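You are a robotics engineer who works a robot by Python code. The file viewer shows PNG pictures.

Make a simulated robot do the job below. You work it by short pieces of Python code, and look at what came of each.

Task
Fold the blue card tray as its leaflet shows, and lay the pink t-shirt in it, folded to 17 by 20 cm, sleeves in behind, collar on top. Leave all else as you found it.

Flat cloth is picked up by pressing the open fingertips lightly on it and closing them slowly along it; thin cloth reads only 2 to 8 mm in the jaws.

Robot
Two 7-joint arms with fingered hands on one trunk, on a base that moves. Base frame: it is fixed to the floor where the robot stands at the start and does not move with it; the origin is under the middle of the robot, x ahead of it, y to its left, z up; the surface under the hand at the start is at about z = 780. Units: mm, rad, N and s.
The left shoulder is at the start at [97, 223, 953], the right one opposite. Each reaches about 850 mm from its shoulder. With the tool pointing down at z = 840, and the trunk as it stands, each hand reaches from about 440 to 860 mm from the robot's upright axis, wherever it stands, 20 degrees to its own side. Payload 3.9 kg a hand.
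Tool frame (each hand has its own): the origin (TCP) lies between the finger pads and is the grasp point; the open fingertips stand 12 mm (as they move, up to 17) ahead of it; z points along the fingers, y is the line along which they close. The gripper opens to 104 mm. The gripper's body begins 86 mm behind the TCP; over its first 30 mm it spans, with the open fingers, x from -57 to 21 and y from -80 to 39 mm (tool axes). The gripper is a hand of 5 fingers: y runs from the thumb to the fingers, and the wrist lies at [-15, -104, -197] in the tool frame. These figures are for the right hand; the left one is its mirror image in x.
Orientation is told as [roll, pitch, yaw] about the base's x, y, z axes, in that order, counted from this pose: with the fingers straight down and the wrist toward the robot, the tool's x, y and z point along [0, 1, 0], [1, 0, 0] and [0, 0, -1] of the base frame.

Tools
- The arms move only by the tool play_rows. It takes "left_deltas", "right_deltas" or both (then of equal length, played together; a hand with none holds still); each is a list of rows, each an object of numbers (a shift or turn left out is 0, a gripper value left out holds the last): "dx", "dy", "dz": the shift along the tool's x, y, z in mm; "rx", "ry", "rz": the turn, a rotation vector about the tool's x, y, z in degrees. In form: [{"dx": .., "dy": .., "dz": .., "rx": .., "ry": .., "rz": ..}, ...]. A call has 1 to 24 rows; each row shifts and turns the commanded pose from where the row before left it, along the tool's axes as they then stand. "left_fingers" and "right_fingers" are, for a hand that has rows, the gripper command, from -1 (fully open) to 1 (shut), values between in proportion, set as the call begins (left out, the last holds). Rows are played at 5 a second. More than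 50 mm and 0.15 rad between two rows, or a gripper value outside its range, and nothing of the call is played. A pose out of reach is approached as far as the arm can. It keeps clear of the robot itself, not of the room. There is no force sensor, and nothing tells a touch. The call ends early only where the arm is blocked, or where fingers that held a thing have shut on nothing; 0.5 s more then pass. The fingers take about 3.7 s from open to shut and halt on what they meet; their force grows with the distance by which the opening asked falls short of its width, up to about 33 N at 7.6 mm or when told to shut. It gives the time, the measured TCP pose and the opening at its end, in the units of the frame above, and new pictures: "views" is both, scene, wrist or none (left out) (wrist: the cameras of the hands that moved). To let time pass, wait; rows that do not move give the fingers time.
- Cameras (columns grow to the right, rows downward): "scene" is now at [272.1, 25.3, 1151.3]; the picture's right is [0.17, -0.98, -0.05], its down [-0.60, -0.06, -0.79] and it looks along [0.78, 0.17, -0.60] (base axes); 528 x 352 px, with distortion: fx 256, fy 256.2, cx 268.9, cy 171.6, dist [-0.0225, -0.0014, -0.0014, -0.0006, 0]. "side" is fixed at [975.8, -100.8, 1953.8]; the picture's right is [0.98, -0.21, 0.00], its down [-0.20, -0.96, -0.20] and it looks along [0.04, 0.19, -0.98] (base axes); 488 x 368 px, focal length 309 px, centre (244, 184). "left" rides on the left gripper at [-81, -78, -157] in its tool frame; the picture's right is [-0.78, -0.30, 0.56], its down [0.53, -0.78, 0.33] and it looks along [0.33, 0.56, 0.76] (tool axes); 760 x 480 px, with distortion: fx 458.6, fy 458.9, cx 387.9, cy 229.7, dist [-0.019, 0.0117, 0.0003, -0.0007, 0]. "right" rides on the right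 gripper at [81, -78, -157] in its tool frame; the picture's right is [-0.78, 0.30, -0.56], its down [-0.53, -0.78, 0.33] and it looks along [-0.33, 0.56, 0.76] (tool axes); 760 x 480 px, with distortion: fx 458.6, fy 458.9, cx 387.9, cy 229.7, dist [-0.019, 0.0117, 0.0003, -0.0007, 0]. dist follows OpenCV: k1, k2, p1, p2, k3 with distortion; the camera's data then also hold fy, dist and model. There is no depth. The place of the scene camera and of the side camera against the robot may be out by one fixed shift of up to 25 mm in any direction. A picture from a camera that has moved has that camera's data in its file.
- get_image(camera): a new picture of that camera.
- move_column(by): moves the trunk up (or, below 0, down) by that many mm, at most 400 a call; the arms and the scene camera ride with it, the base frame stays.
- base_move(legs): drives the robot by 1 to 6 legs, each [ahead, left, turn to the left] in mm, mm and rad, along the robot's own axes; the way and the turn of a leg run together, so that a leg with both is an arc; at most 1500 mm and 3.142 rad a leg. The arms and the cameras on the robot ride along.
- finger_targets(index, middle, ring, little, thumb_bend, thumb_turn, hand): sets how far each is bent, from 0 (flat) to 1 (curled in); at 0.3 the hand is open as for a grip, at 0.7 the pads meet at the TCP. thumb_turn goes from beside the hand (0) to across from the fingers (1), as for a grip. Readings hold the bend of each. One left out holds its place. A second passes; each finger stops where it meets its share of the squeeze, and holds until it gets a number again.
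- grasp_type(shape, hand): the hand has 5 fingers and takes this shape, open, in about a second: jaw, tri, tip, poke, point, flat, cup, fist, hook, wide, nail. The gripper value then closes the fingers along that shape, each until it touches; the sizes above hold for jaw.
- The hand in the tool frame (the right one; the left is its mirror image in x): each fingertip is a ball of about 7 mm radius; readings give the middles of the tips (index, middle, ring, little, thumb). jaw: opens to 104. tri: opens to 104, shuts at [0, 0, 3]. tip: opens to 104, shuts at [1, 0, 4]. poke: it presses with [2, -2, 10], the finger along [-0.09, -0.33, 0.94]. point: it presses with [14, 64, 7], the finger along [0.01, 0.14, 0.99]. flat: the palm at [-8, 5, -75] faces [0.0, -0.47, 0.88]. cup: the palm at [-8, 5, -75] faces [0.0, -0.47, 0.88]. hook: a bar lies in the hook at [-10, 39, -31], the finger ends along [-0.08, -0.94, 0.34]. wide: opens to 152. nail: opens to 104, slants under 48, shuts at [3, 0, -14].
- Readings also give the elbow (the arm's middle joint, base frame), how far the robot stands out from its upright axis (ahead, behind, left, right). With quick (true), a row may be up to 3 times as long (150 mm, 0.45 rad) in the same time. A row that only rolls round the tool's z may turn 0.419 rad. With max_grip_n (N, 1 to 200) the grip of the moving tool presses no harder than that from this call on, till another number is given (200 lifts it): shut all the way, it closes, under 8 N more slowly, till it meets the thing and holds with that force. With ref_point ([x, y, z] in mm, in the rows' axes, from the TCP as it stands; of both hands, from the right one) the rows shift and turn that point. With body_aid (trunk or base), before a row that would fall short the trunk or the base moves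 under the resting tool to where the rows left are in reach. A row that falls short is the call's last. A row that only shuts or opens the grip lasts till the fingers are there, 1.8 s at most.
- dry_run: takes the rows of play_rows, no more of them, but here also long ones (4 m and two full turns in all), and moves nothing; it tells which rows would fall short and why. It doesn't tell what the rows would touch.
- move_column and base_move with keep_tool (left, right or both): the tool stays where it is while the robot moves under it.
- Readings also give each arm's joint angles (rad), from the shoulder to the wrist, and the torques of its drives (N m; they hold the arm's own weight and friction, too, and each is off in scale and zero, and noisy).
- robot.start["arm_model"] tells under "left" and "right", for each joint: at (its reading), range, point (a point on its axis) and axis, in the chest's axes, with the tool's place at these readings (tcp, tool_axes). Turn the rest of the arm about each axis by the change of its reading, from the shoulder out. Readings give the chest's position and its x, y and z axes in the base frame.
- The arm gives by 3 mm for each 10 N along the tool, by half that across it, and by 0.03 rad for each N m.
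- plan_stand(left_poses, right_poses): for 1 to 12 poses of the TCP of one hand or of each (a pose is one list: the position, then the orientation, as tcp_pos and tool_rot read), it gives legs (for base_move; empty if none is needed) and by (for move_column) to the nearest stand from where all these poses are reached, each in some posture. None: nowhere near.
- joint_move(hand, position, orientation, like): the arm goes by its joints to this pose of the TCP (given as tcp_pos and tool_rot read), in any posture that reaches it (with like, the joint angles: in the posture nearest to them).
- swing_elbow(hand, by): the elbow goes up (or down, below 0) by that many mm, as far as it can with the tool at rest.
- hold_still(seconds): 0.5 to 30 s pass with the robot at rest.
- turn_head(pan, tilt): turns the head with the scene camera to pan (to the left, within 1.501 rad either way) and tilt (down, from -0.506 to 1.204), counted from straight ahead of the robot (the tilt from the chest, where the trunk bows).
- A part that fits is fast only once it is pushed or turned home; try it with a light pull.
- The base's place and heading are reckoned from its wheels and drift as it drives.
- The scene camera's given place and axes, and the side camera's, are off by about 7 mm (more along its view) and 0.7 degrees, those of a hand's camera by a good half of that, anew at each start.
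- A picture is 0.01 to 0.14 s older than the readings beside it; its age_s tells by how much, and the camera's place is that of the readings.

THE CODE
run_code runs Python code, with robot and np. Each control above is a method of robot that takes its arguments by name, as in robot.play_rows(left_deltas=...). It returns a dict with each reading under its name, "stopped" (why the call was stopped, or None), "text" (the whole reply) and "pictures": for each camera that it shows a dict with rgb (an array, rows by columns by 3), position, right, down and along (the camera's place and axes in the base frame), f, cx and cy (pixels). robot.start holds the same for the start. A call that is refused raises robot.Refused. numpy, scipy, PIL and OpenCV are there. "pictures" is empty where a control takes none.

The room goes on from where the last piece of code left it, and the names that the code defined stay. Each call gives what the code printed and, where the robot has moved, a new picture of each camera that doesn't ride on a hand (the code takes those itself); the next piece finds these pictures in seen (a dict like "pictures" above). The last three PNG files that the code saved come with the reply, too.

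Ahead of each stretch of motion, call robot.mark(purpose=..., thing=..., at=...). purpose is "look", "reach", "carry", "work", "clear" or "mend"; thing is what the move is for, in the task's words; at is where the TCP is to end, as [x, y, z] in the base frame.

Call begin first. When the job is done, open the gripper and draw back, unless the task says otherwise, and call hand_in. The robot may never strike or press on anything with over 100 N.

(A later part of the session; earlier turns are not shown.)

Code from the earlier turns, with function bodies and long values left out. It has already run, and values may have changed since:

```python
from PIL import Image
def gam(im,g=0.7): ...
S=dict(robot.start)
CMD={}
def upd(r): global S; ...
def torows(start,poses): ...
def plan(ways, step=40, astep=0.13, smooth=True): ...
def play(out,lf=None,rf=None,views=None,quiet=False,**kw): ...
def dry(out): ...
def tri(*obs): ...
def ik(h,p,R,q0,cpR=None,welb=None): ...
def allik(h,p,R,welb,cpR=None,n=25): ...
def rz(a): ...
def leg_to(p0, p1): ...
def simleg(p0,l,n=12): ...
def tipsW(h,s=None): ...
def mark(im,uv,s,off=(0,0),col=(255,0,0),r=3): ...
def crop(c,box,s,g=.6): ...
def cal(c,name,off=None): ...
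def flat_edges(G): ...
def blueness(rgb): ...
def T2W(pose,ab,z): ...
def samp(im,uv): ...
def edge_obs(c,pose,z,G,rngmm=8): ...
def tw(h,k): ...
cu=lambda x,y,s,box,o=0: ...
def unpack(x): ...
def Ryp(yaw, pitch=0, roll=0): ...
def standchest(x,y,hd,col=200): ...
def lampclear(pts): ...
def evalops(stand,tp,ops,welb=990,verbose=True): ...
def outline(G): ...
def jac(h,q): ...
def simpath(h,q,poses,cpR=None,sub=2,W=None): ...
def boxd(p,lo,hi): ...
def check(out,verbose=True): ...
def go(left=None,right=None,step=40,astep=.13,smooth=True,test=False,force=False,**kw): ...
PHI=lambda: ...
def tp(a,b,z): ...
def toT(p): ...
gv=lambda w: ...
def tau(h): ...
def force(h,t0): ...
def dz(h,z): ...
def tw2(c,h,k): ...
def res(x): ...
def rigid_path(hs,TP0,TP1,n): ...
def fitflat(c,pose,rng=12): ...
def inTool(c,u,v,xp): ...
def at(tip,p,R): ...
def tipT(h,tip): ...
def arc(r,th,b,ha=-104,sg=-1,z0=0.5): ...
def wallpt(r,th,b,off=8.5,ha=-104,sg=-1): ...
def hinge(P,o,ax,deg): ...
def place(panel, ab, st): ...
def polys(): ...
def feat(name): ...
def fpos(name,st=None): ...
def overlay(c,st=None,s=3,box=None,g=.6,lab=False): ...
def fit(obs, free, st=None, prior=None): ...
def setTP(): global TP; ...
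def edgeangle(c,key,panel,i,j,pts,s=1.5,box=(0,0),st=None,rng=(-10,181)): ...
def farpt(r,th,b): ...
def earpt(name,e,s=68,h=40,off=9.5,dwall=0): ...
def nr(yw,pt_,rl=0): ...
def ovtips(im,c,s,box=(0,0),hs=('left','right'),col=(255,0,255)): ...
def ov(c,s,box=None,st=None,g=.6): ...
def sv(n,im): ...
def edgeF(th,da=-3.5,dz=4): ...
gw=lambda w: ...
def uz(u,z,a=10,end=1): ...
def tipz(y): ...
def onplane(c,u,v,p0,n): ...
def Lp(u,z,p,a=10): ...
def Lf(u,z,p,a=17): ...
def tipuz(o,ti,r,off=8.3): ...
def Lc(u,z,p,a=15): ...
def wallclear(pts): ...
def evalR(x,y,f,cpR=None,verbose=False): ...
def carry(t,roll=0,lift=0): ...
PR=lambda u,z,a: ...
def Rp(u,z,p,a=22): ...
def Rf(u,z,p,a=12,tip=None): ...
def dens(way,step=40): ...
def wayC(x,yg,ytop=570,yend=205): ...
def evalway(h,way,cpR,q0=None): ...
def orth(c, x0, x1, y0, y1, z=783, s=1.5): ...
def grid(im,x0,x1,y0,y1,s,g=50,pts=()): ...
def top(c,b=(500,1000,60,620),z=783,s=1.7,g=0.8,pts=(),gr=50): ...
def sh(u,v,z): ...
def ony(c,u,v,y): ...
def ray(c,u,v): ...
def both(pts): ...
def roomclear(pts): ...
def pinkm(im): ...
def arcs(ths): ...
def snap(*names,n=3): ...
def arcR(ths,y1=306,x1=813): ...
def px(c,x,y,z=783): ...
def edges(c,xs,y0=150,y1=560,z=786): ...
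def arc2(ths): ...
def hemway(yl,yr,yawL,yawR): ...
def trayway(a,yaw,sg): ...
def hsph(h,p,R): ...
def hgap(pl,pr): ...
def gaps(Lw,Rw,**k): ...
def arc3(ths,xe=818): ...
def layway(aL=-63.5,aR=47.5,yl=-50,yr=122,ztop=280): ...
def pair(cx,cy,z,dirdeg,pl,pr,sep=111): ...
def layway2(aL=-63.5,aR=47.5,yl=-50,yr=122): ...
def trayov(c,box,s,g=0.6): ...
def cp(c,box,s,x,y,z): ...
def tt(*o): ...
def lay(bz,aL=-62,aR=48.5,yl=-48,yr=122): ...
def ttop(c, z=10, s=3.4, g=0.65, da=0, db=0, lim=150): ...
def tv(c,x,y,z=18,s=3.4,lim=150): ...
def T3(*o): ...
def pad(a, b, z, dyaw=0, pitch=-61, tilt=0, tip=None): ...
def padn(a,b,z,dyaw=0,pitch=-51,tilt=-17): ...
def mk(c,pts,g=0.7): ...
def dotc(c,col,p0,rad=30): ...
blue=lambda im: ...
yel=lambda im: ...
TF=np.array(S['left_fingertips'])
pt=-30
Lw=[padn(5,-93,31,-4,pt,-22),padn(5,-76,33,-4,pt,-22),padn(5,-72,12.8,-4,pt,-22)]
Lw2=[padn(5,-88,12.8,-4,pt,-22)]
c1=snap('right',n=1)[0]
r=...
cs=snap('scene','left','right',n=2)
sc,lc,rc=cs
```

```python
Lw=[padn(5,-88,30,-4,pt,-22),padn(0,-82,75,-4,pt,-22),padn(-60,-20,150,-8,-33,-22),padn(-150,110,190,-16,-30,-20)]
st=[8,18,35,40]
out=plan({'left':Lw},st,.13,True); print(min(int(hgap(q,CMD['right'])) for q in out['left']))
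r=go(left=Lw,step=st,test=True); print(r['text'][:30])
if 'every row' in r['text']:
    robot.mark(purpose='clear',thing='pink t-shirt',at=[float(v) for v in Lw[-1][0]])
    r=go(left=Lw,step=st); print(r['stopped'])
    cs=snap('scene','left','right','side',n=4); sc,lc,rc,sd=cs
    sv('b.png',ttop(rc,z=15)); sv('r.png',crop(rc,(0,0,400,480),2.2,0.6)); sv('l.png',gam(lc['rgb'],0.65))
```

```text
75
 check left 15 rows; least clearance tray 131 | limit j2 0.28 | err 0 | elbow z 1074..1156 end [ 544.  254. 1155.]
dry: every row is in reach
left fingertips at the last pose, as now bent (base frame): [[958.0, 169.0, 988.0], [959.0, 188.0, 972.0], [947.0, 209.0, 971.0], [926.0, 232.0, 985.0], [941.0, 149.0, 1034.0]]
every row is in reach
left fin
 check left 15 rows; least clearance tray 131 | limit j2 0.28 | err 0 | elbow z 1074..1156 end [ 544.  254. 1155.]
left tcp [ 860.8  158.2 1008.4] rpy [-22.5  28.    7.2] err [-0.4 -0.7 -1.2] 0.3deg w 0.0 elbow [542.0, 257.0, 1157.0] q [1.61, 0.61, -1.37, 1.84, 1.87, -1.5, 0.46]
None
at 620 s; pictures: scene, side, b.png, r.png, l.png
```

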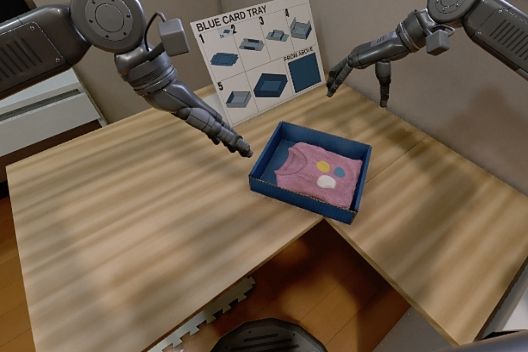

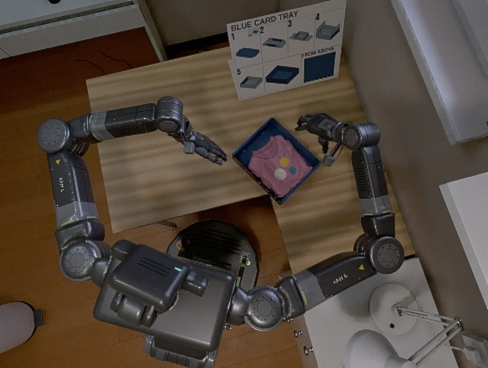

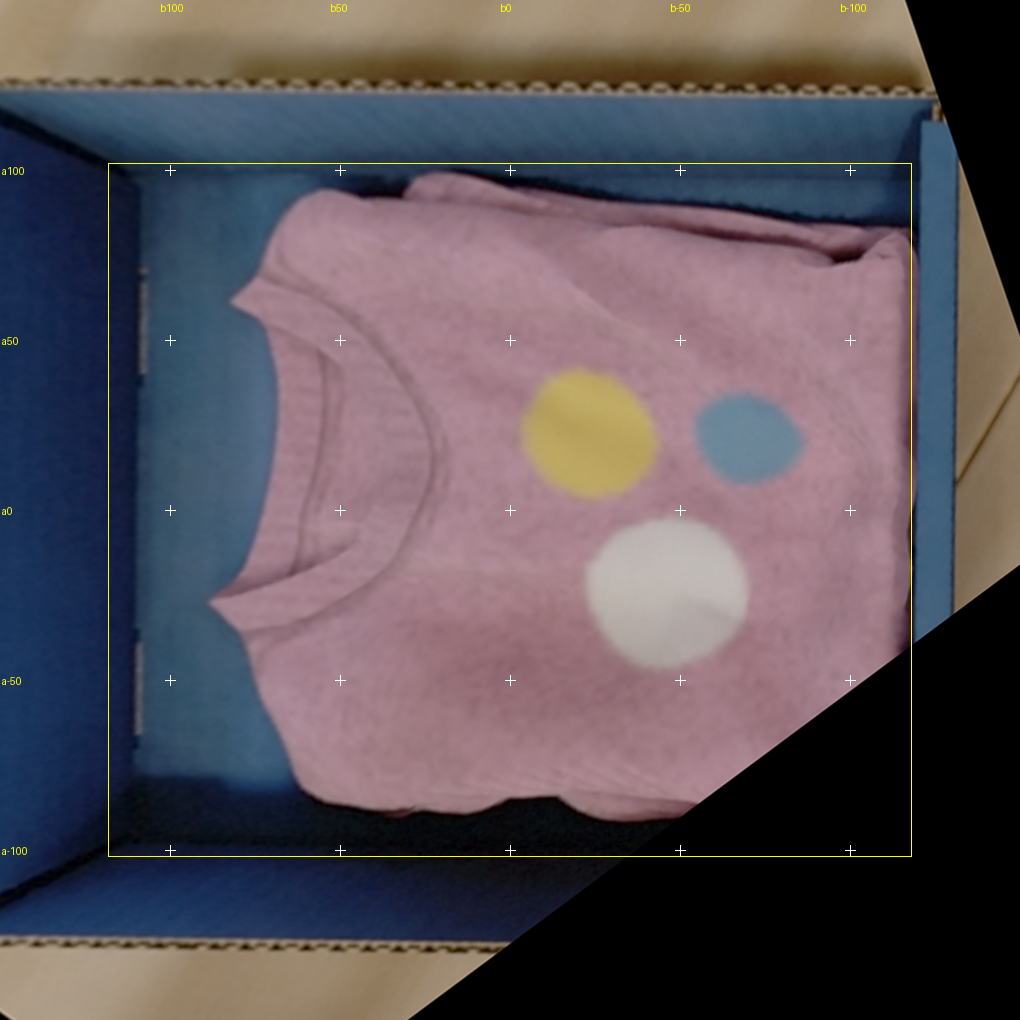

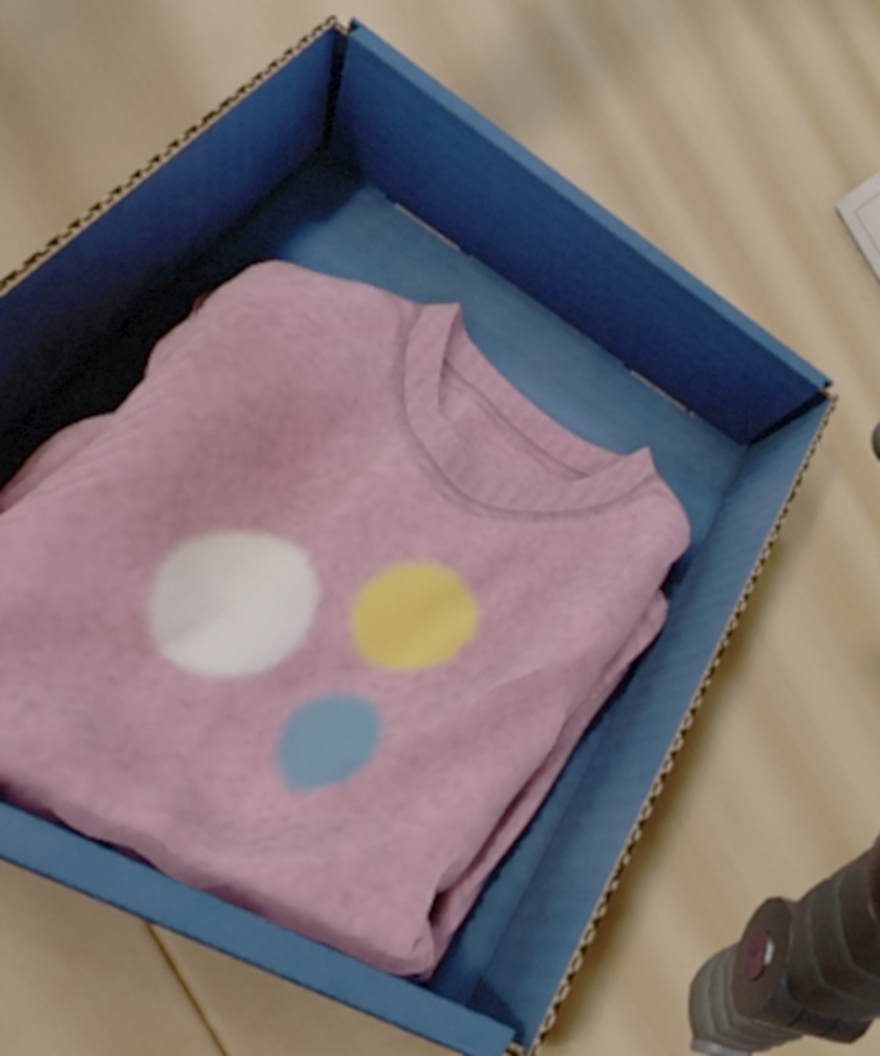

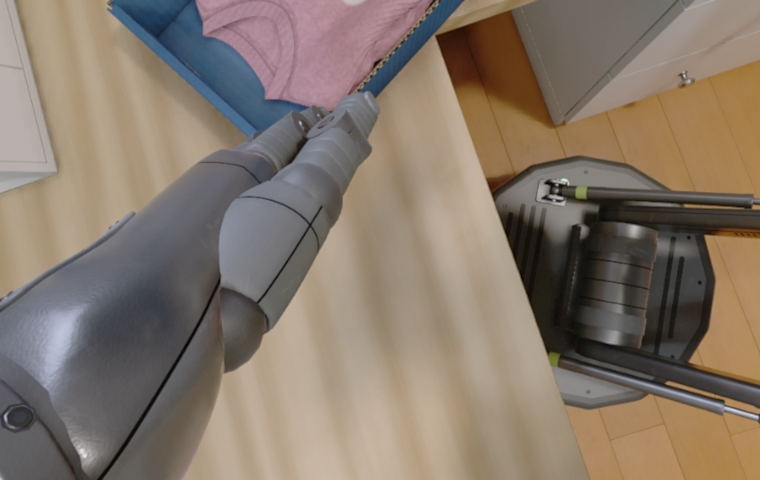

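```python
TFr=TF*np.array([-1,1,1]); TFr[0]=[11.9,95.5,-23.3]; TMr=TFr[1].copy(); print(TFr)
def padr(a,b,z,dyaw=0,pitch=-50,tilt=22): return pad(a,b,z,dyaw,pitch,tilt,tip=TMr)
Rw=[(tp(70,-30,205),Ryp(85,-22,10)),padr(93,38,135,8),padr(94,40,76)]
Rfull=Rw+[padr(95,40,12.5),padr(65,40,12.5,0,-57),padr(85,40,60),padr(130,20,170,10,-40)]
out=plan({'right':Rfull},30,.13,True); check(out)
o=simpath('right',S['right_joint angles'],out['right']); Q_=np.array([x[0] for x in o]); print(np.round(Q_.min(0),2),np.round(Q_.max(0),2))
print([int(roomclear(x[1])['lamp']) for x in o])
print([np.round(toT(q[0]+TFr@q[1].T)[1]).tolist() for q in out['right'][:18]])
print(min(int(hgap(CMD['left'],q)) for q in out['right']))
for w in Rfull[2:5]: print(np.round(toT(w[0]+TFr@w[1].T),1).tolist(), np.round(w[0]+w[1]@[81,-78,-157]))
r=go(right=Rw,step=30,test=True); print(r['text'][:30])
```

```text
[[ 11.9  95.5 -23.3]
 [-10.9 106.2 -19. ]
 [-32.9  96.3 -23.8]
 [-55.5  76.4 -36.8]
 [ 40.3  57.  -45.7]]
 check right 26 rows; least clearance lamp 77 | limit j6 0.48 | err 0 | elbow z 1084..1158 end [1284. -137. 1154.]
[ 1.3  0.7 -1.4  1.2  1.6 -1.5 -0.5] [ 1.6  0.9 -1.3  1.4  1.9 -1.2  1. ]
[77, 82, 86, 92, 96, 100, 104, 107, 109, 111, 112, 112, 112, 111, 110, 109, 110, 111, 112, 113, 110, 107, 106, 104, 103, 102]
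[[107.0, 53.0, 219.0], [117.0, 54.0, 213.0], [127.0, 54.0, 207.0], [134.0, 53.0, 200.0], [140.0, 51.0, 194.0], [144.0, 47.0, 187.0], [147.0, 42.0, 181.0], [144.0, 40.0, 174.0], [136.0, 40.0, 166.0], [125.0, 41.0, 158.0], [113.0, 42.0, 151.0], [102.0, 41.0, 143.0], [93.0, 38.0, 135.0], [92.0, 39.0, 124.0], [93.0, 41.0, 100.0], [94.0, 40.0, 76.0], [94.0, 40.0, 50.0], [95.0, 40.0, 24.0]]
208
[[90.4, 57.0, 94.7], [94.0, 40.0, 76.0], [91.3, 15.6, 77.7], [88.5, -14.2, 91.1], [82.8, 66.9, 146.0]] [1190.  259. 1105.]
[[91.4, 57.0, 31.2], [95.0, 40.0, 12.5], [92.3, 15.6, 14.2], [89.5, -14.2, 27.6], [83.8, 66.9, 82.5]] [1190.  260. 1041.]
[[62.8, 56.9, 31.5], [65.0, 40.0, 12.5], [63.6, 15.5, 14.4], [63.7, -14.3, 28.0], [60.6, 66.6, 83.4]] [1189.  259. 1041.]
 check right 16 rows; least clearance lamp 77 | limit j6 0.48 | err 0 | elbow z 1114..1158 end [1275. -124. 1114.]
dry: every row is in reach
right fingertips at the last pose, as now bent (base frame): [[1157.0, 246.0, 885.0], [1165.0, 233.0, 878.0], [1177.0, 222.0, 873.0], [1199.0, 213.0, 881.0], [1117.0, 171.0, 967.0]]
every row is in reach
right fi
at 622 s; pictures: scene, side
```

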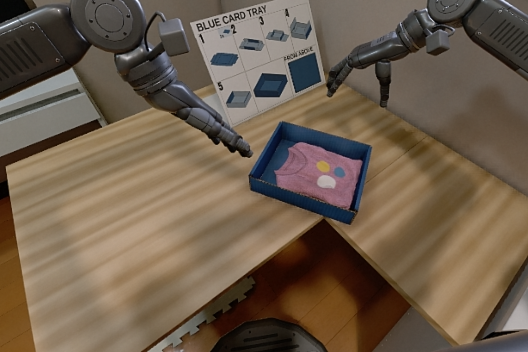

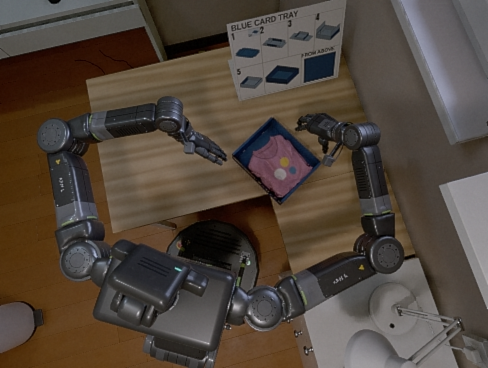

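```python
RCov=rc
Rw=[(tp(52,-32,205),Ryp(85,-22,10)),padr(92,38,135,12),padr(93.5,40,74,6)]
r=go(right=Rw,step=30,test=True); print(r['text'][:30])
if 'every row' in r['text']:
    robot.mark(purpose='reach',thing='pink t-shirt',at=[float(v) for v in padr(95,40,12.5,6)[0]])
    r=robot.grasp_type(shape='flat',hand='right'); upd(r); print(r['stopped'])
    r=go(right=Rw,step=30); print(r['stopped'],S['right_bend'],S['right_fingertips'])
    print(np.round(toT(tipsW('right')),1).tolist())
    cs=snap('scene','left','right','side',n=3); sc,lc,rc,sd=cs
    tw_=list(tipsW('right')); wallf=[tp(106,b,63) for b in range(-120,121,40)]
    print(np.round(toT(np.array([rc['position']]))))
    sv('r.png',mk(rc,tw_+wallf)); sv('b.png',ttop(rc,z=15)); sv('s.png',np.array(Image.fromarray(mk(sc,tw_+wallf)[80:230,225:385]).resize((1040,975),Image.BICUBIC)))
```

```text
check right 16 rows; least clearance lamp 75 | limit j6 0.45 | err 0 | elbow z 1113..1157 end [1272. -117. 1113.]
dry: every row is in reach
right fingertips at the last pose, as now bent (base frame): [[1159.0, 241.0, 883.0], [1169.0, 230.0, 876.0], [1182.0, 219.0, 871.0], [1204.0, 213.0, 879.0], [1127.0, 163.0, 965.0]]
every row is in reach
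right fi
None
 check right 16 rows; least clearance lamp 75 | limit j6 0.45 | err 0 | elbow z 1113..1157 end [1272. -117. 1113.]
right tcp [1147.   201.4  924.2] rpy [32.4 45.2 64.1] err [0.9 0.  0.6] 0.3deg w 0.0 elbow [1272.0, -120.0, 1115.0] q [1.45, 0.73, -1.42, 1.26, 1.85, -1.4, 0.87]
None [0.0, 0.0, 0.0, 0.03, 0.7, 0.0] [[11.2, 97.7, -25.1], [-10.8, 106.8, -19.2], [-33.5, 97.1, -24.1], [-53.8, 73.0, -33.0], [41.7, 55.8, -47.7]]
[[91.9, 55.8, 92.6], [94.8, 39.7, 74.3], [94.9, 14.5, 75.6], [89.1, -14.1, 90.3], [81.3, 65.4, 147.3]]
[[ 81.  35. 324.]]
at 628 s; pictures: scene, side, r.png, b.png, s.png
```

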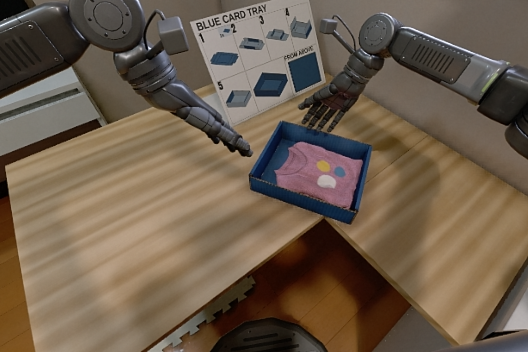

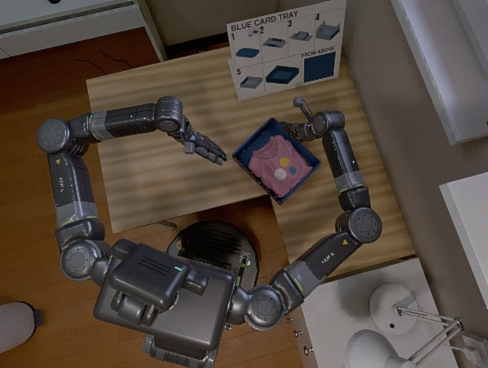

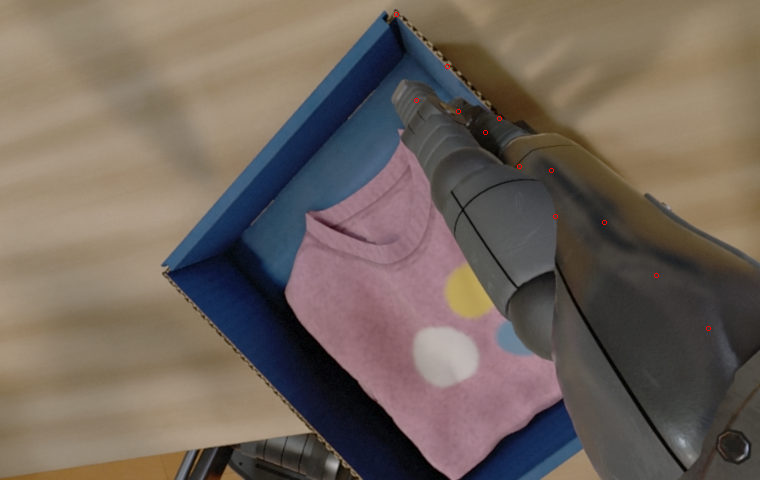

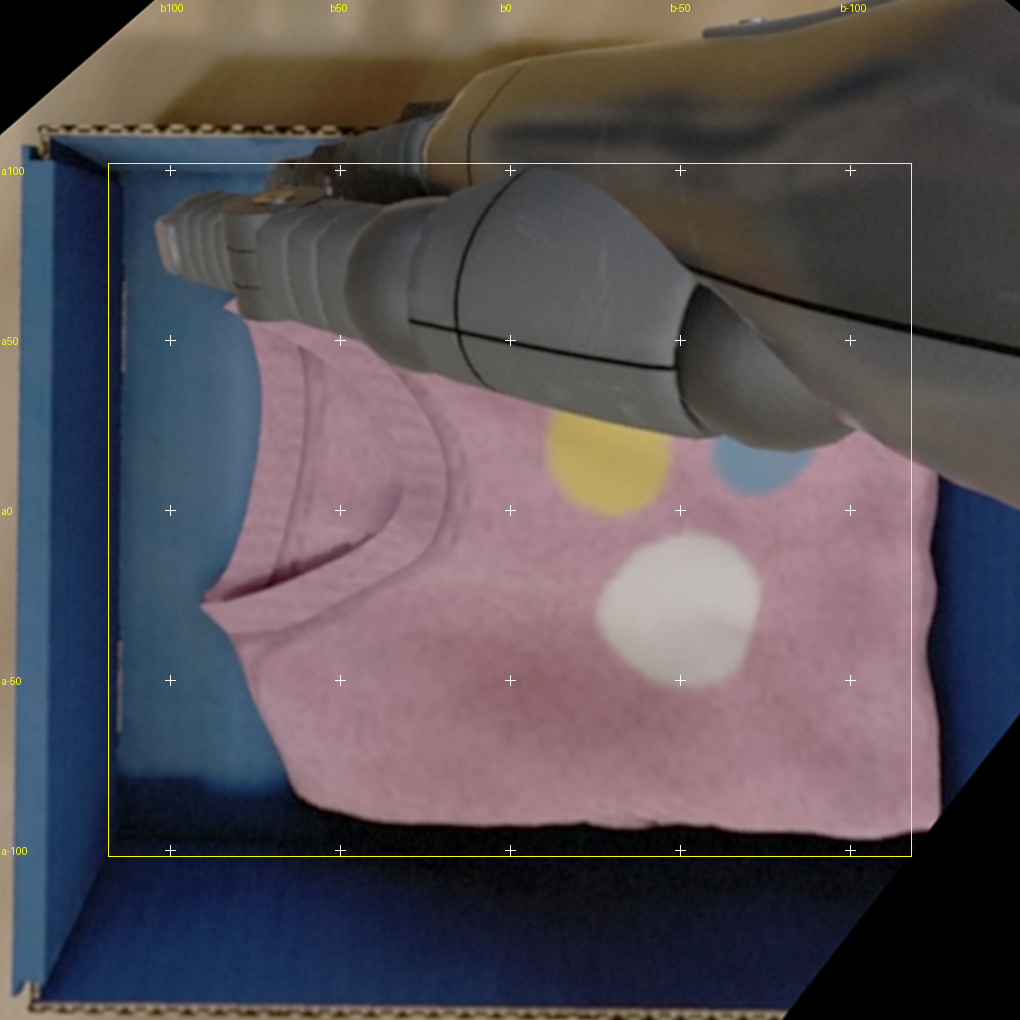

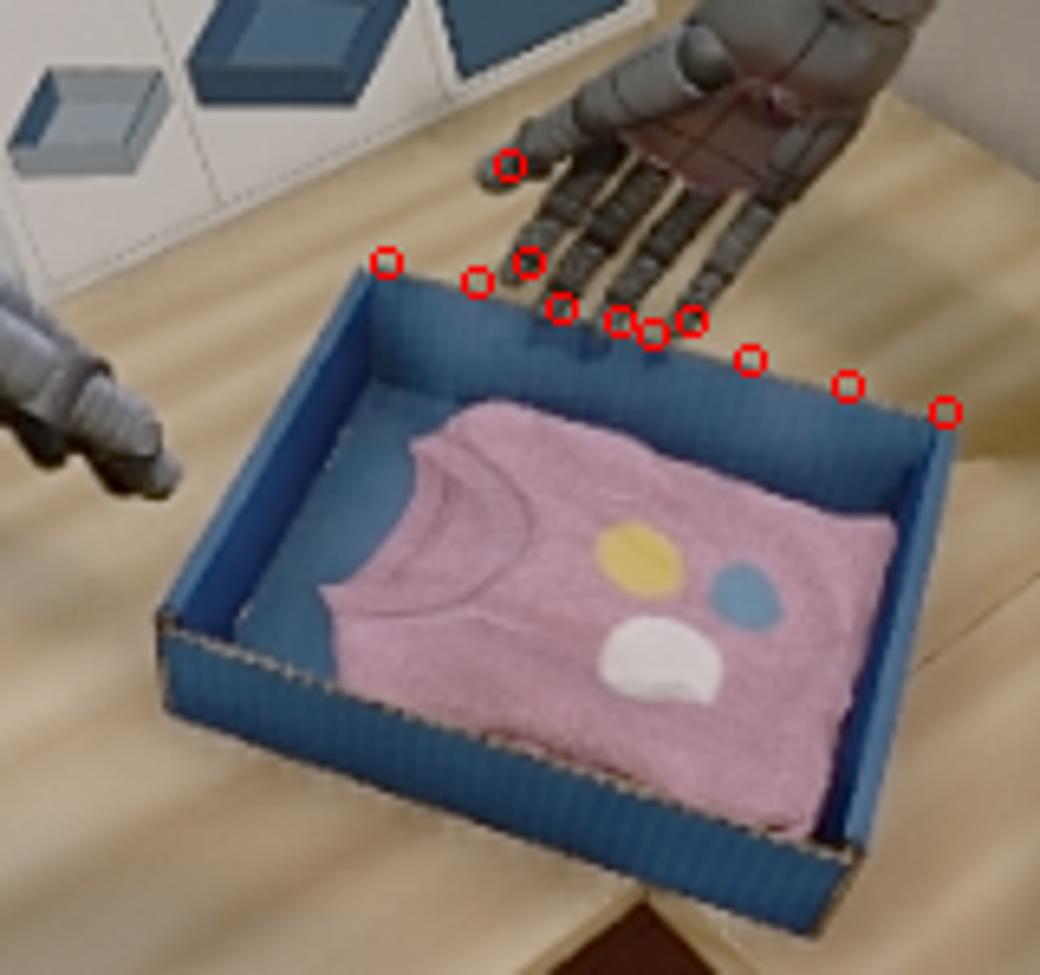

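```python
Rw=[padr(94,39,35,6),padr(94,39,12,6),padr(84,39,12,4,-52),padr(63,39,12,2,-57)]
st=[14,7,6,6]
r=go(right=Rw,step=st,test=True); print(r['text'][:30])
if 'every row' in r['text']:
    robot.mark(purpose='work',thing='pink t-shirt',at=[float(v) for v in Rw[-1][0]])
    r=go(right=Rw,step=st); print(r['stopped'],S['right_bend'])
    print(np.round(toT(tipsW('right')),1).tolist())
    cs=snap('scene','left','right','side',n=2); sc,lc,rc,sd=cs
    sv('r.png',gam(rc['rgb'],0.65)); sv('b.png',ttop(sd,z=15)); sv('s.png',crop(sc,(225,80,385,230),6.5))
```

```text
check right 12 rows; least clearance lamp 112 | limit j6 0.63 | err 0 | elbow z 1083..1106 end [1267. -117. 1083.]
dry: every row is in reach
right fingertips at the last pose, as now bent (base frame): [[1166.0, 262.0, 812.0], [1175.0, 249.0, 794.0], [1189.0, 229.0, 795.0], [1202.0, 202.0, 810.0], [1157.0, 268.0, 866.0]]
every row is in reach
right fi
 check right 12 rows; least clearance lamp 112 | limit j6 0.63 | err 0 | elbow z 1083..1106 end [1267. -117. 1083.]
right tcp [1126.8  189.6  871.2] rpy [36.3 50.8 65.9] err [ 0.4 -0.1  0.7] 0.3deg w 0.0 elbow [1265.0, -120.0, 1083.0] q [1.33, 0.7, -1.4, 1.23, 1.87, -1.36, 0.86]
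None [0.0, 0.0, 0.0, 0.02, 0.7, 0.0]
[[63.5, 55.2, 31.0], [65.0, 38.9, 13.2], [63.8, 13.8, 14.3], [59.1, -14.6, 29.9], [59.0, 65.6, 86.4]]
at 633 s; pictures: scene, side, r.png, b.png, s.png
```

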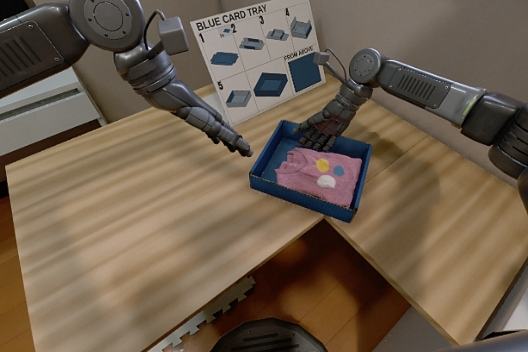

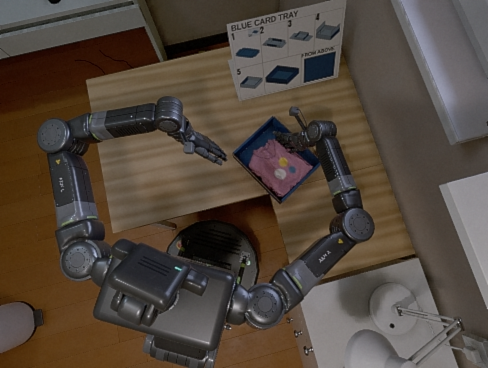

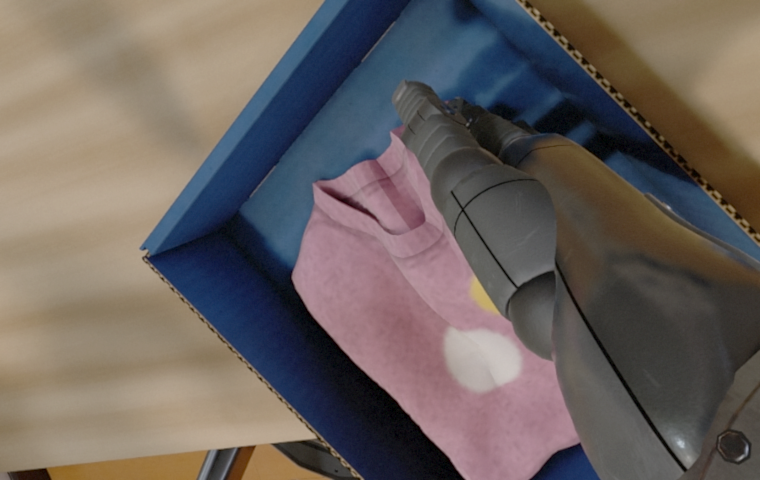

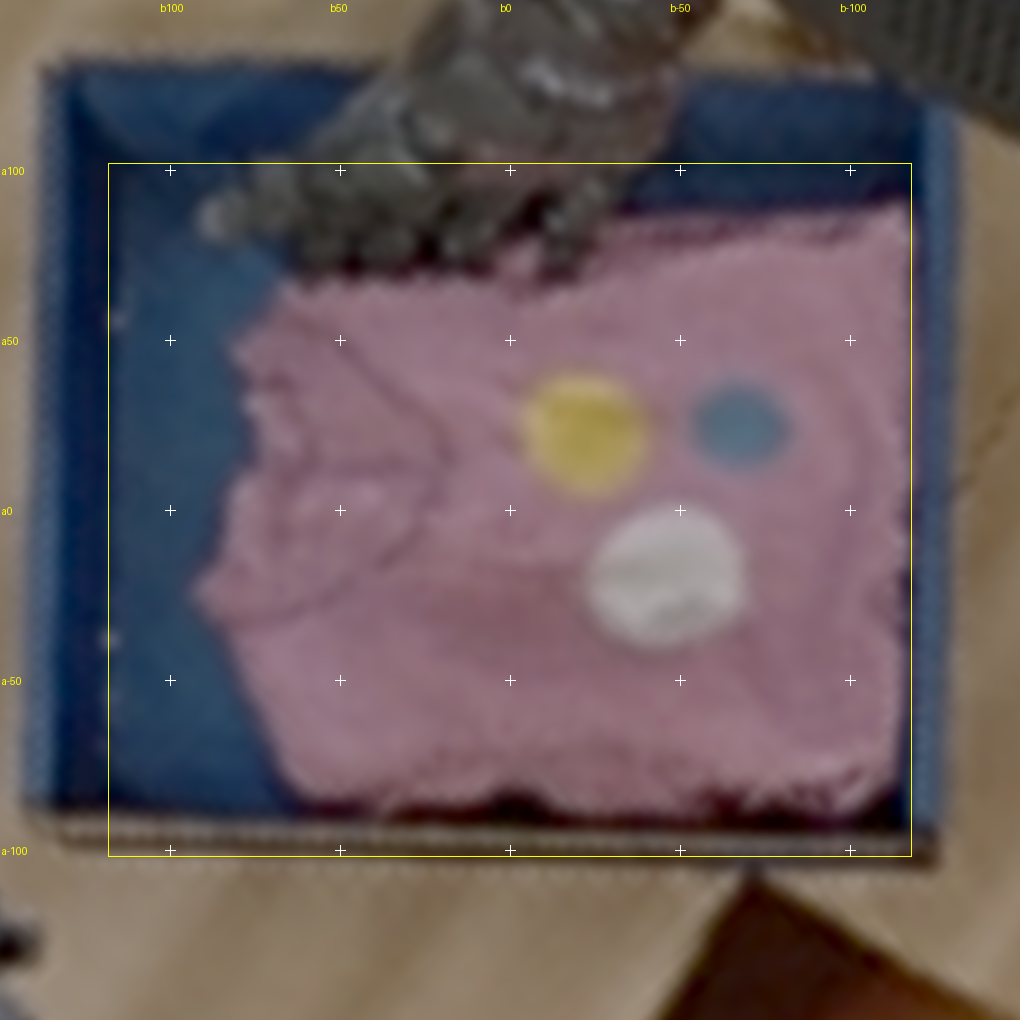

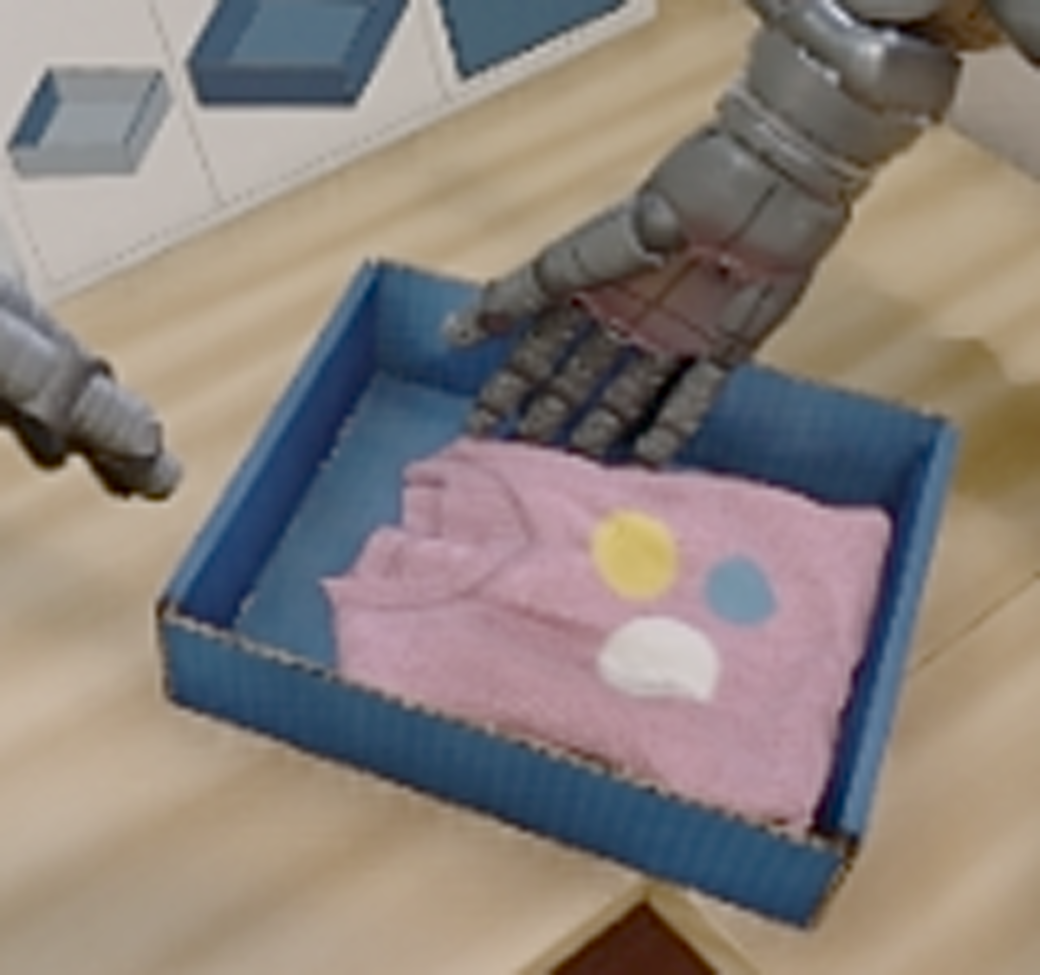

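```python
Rw=[padr(75,39,12.5,3,-55),padr(80,39,22,4,-53),padr(88,39,45,5,-51),padr(100,36,85,6,-50),padr(135,25,150,8,-50)]
st=[5,6,12,20,30]
r=go(right=Rw,step=st,test=True); print(r['text'][:30])
if 'every row' in r['text']:
    robot.mark(purpose='clear',thing='pink t-shirt',at=[float(v) for v in Rw[-1][0]])
    r=go(right=Rw,step=st); print(r['stopped'],S['right_bend'])
    cs=snap('scene','left','right','side',n=4); sc,lc,rc,sd=cs
    print(np.round(toT(np.array([rc['position']]))))
    sv('r.png',gam(rc['rgb'],0.65)); sv('b.png',ttop(rc,z=15)); sv('s.png',crop(sc,(225,80,385,230),6.5))
```

```text
check right 12 rows; least clearance lamp 112 | limit j6 0.39 | err 0 | elbow z 1081..1147 end [1264.  -97. 1147.]
dry: every row is in reach
right fingertips at the last pose, as now bent (base frame): [[1231.0, 288.0, 950.0], [1243.0, 278.0, 933.0], [1258.0, 258.0, 933.0], [1270.0, 231.0, 948.0], [1217.0, 290.0, 1004.0]]
every row is in reach
right fi
 check right 12 rows; least clearance lamp 112 | limit j6 0.39 | err 0 | elbow z 1081..1147 end [1264.  -97. 1147.]
right tcp [1191.4  210.2 1000.5] rpy [32.3 45.3 66.2] err [ 0.2 -0.2  0.9] 0.2deg w 0.0 elbow [1264.0, -100.0, 1151.0] q [1.59, 0.67, -1.38, 1.02, 1.9, -1.61, 0.73]
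None [0.0, 0.0, 0.0, 0.02, 0.7, 0.0]
[[122.  21. 401.]]
at 638 s; pictures: scene, side, r.png, b.png, s.png
```

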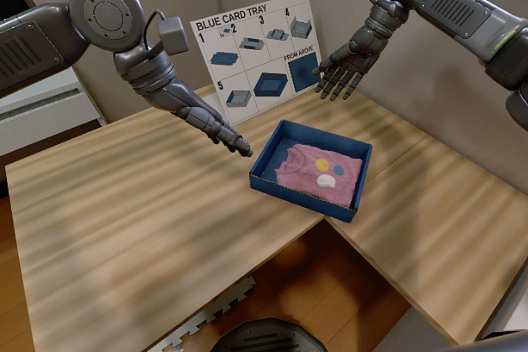

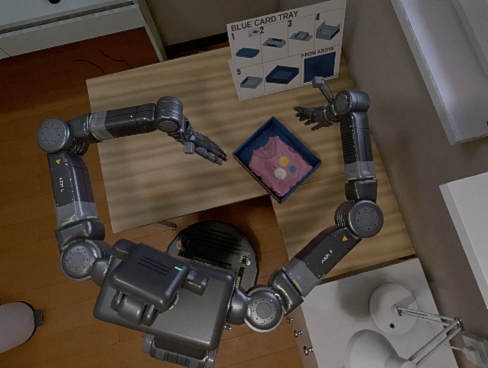

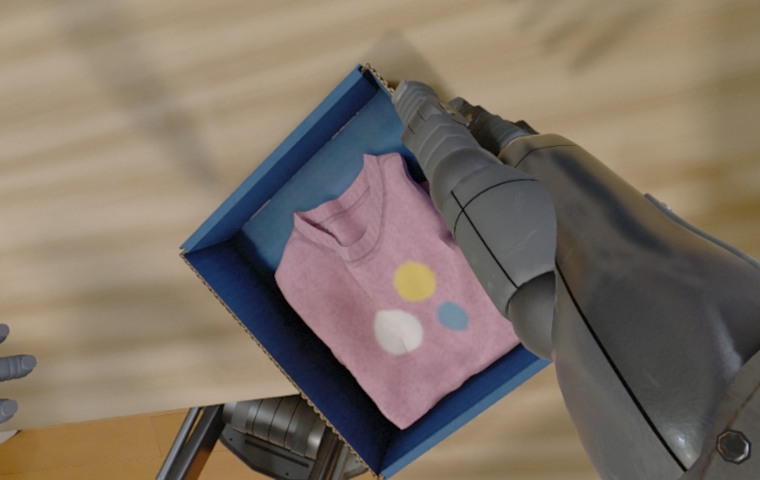

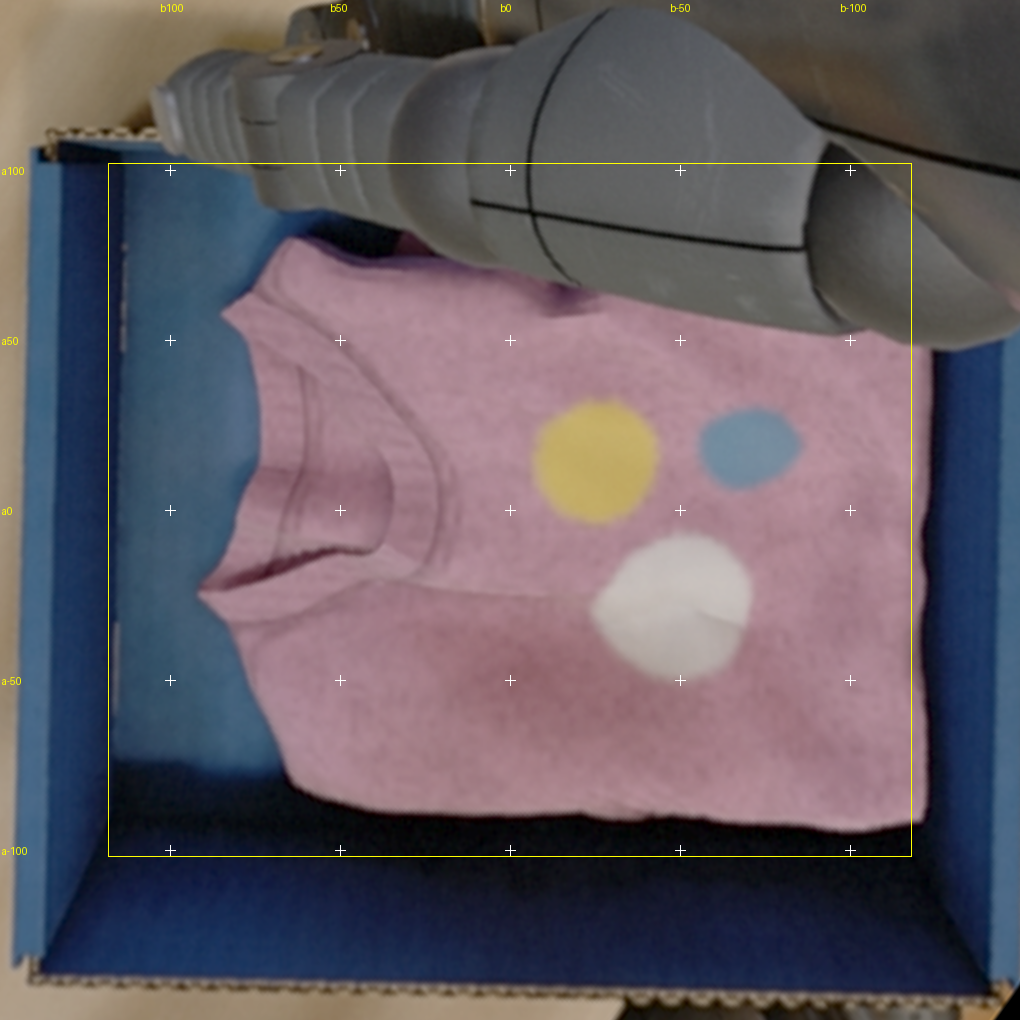

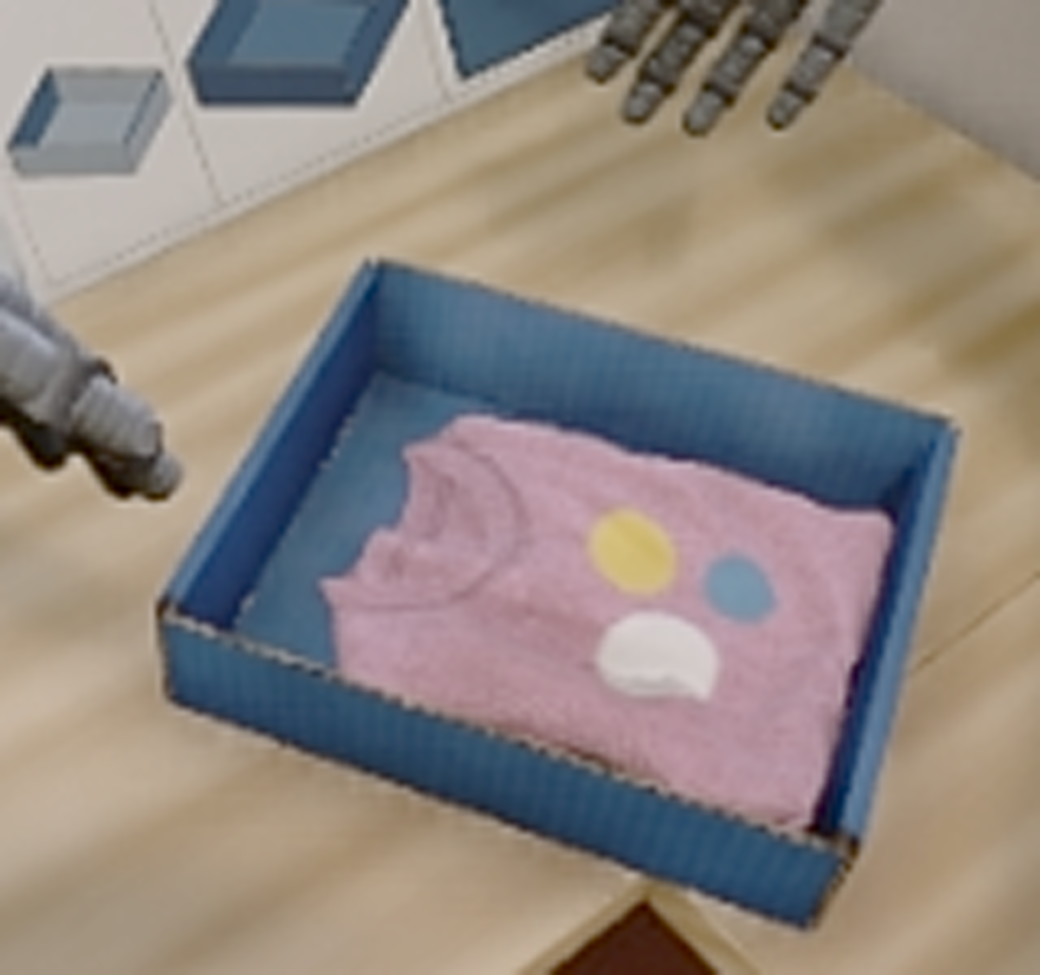

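```python
Rw=[padr(200,-10,180,8,-48)]
r=go(right=Rw,step=30,test=True); print(r['text'][:30])
if 'every row' in r['text']:
    robot.mark(purpose='clear',thing='pink t-shirt',at=[float(v) for v in Rw[-1][0]])
    r=go(right=Rw,step=30); print(r['stopped'])
    rcA=rc
    cs=snap('scene','left','right','side',n=5); sc,lc,rc,sd=cs
    print(np.round(toT(np.array([rc['position']]))))
    sv('r.png',crop(rc,(60,100,480,480),2.5,0.6)); sv('b.png',ttop(rc,z=18)); sv('c.png',ttop(sd,z=18))
```

```text
check right 3 rows; least clearance lamp 122 | limit j6 0.28 | err 0 | elbow z 1156..1173 end [1244.  -67. 1173.]
dry: every row is in reach
right fingertips at the last pose, as now bent (base frame): [[1304.0, 296.0, 980.0], [1316.0, 285.0, 963.0], [1331.0, 265.0, 963.0], [1343.0, 238.0, 977.0], [1289.0, 296.0, 1033.0]]
every row is in reach
right fi
 check right 3 rows; least clearance lamp 122 | limit j6 0.28 | err 0 | elbow z 1156..1173 end [1244.  -67. 1173.]
right tcp [1262.6  216.3 1027.9] rpy [31.4 43.3 65. ] err [ 0.5 -0.8  1. ] 0.3deg w 0.0 elbow [1245.0, -71.0, 1173.0] q [1.67, 0.56, -1.37, 0.61, 1.84, -1.73, 0.46]
None
[[178. -16. 431.]]
at 639 s; pictures: scene, side, r.png, b.png, c.png
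```

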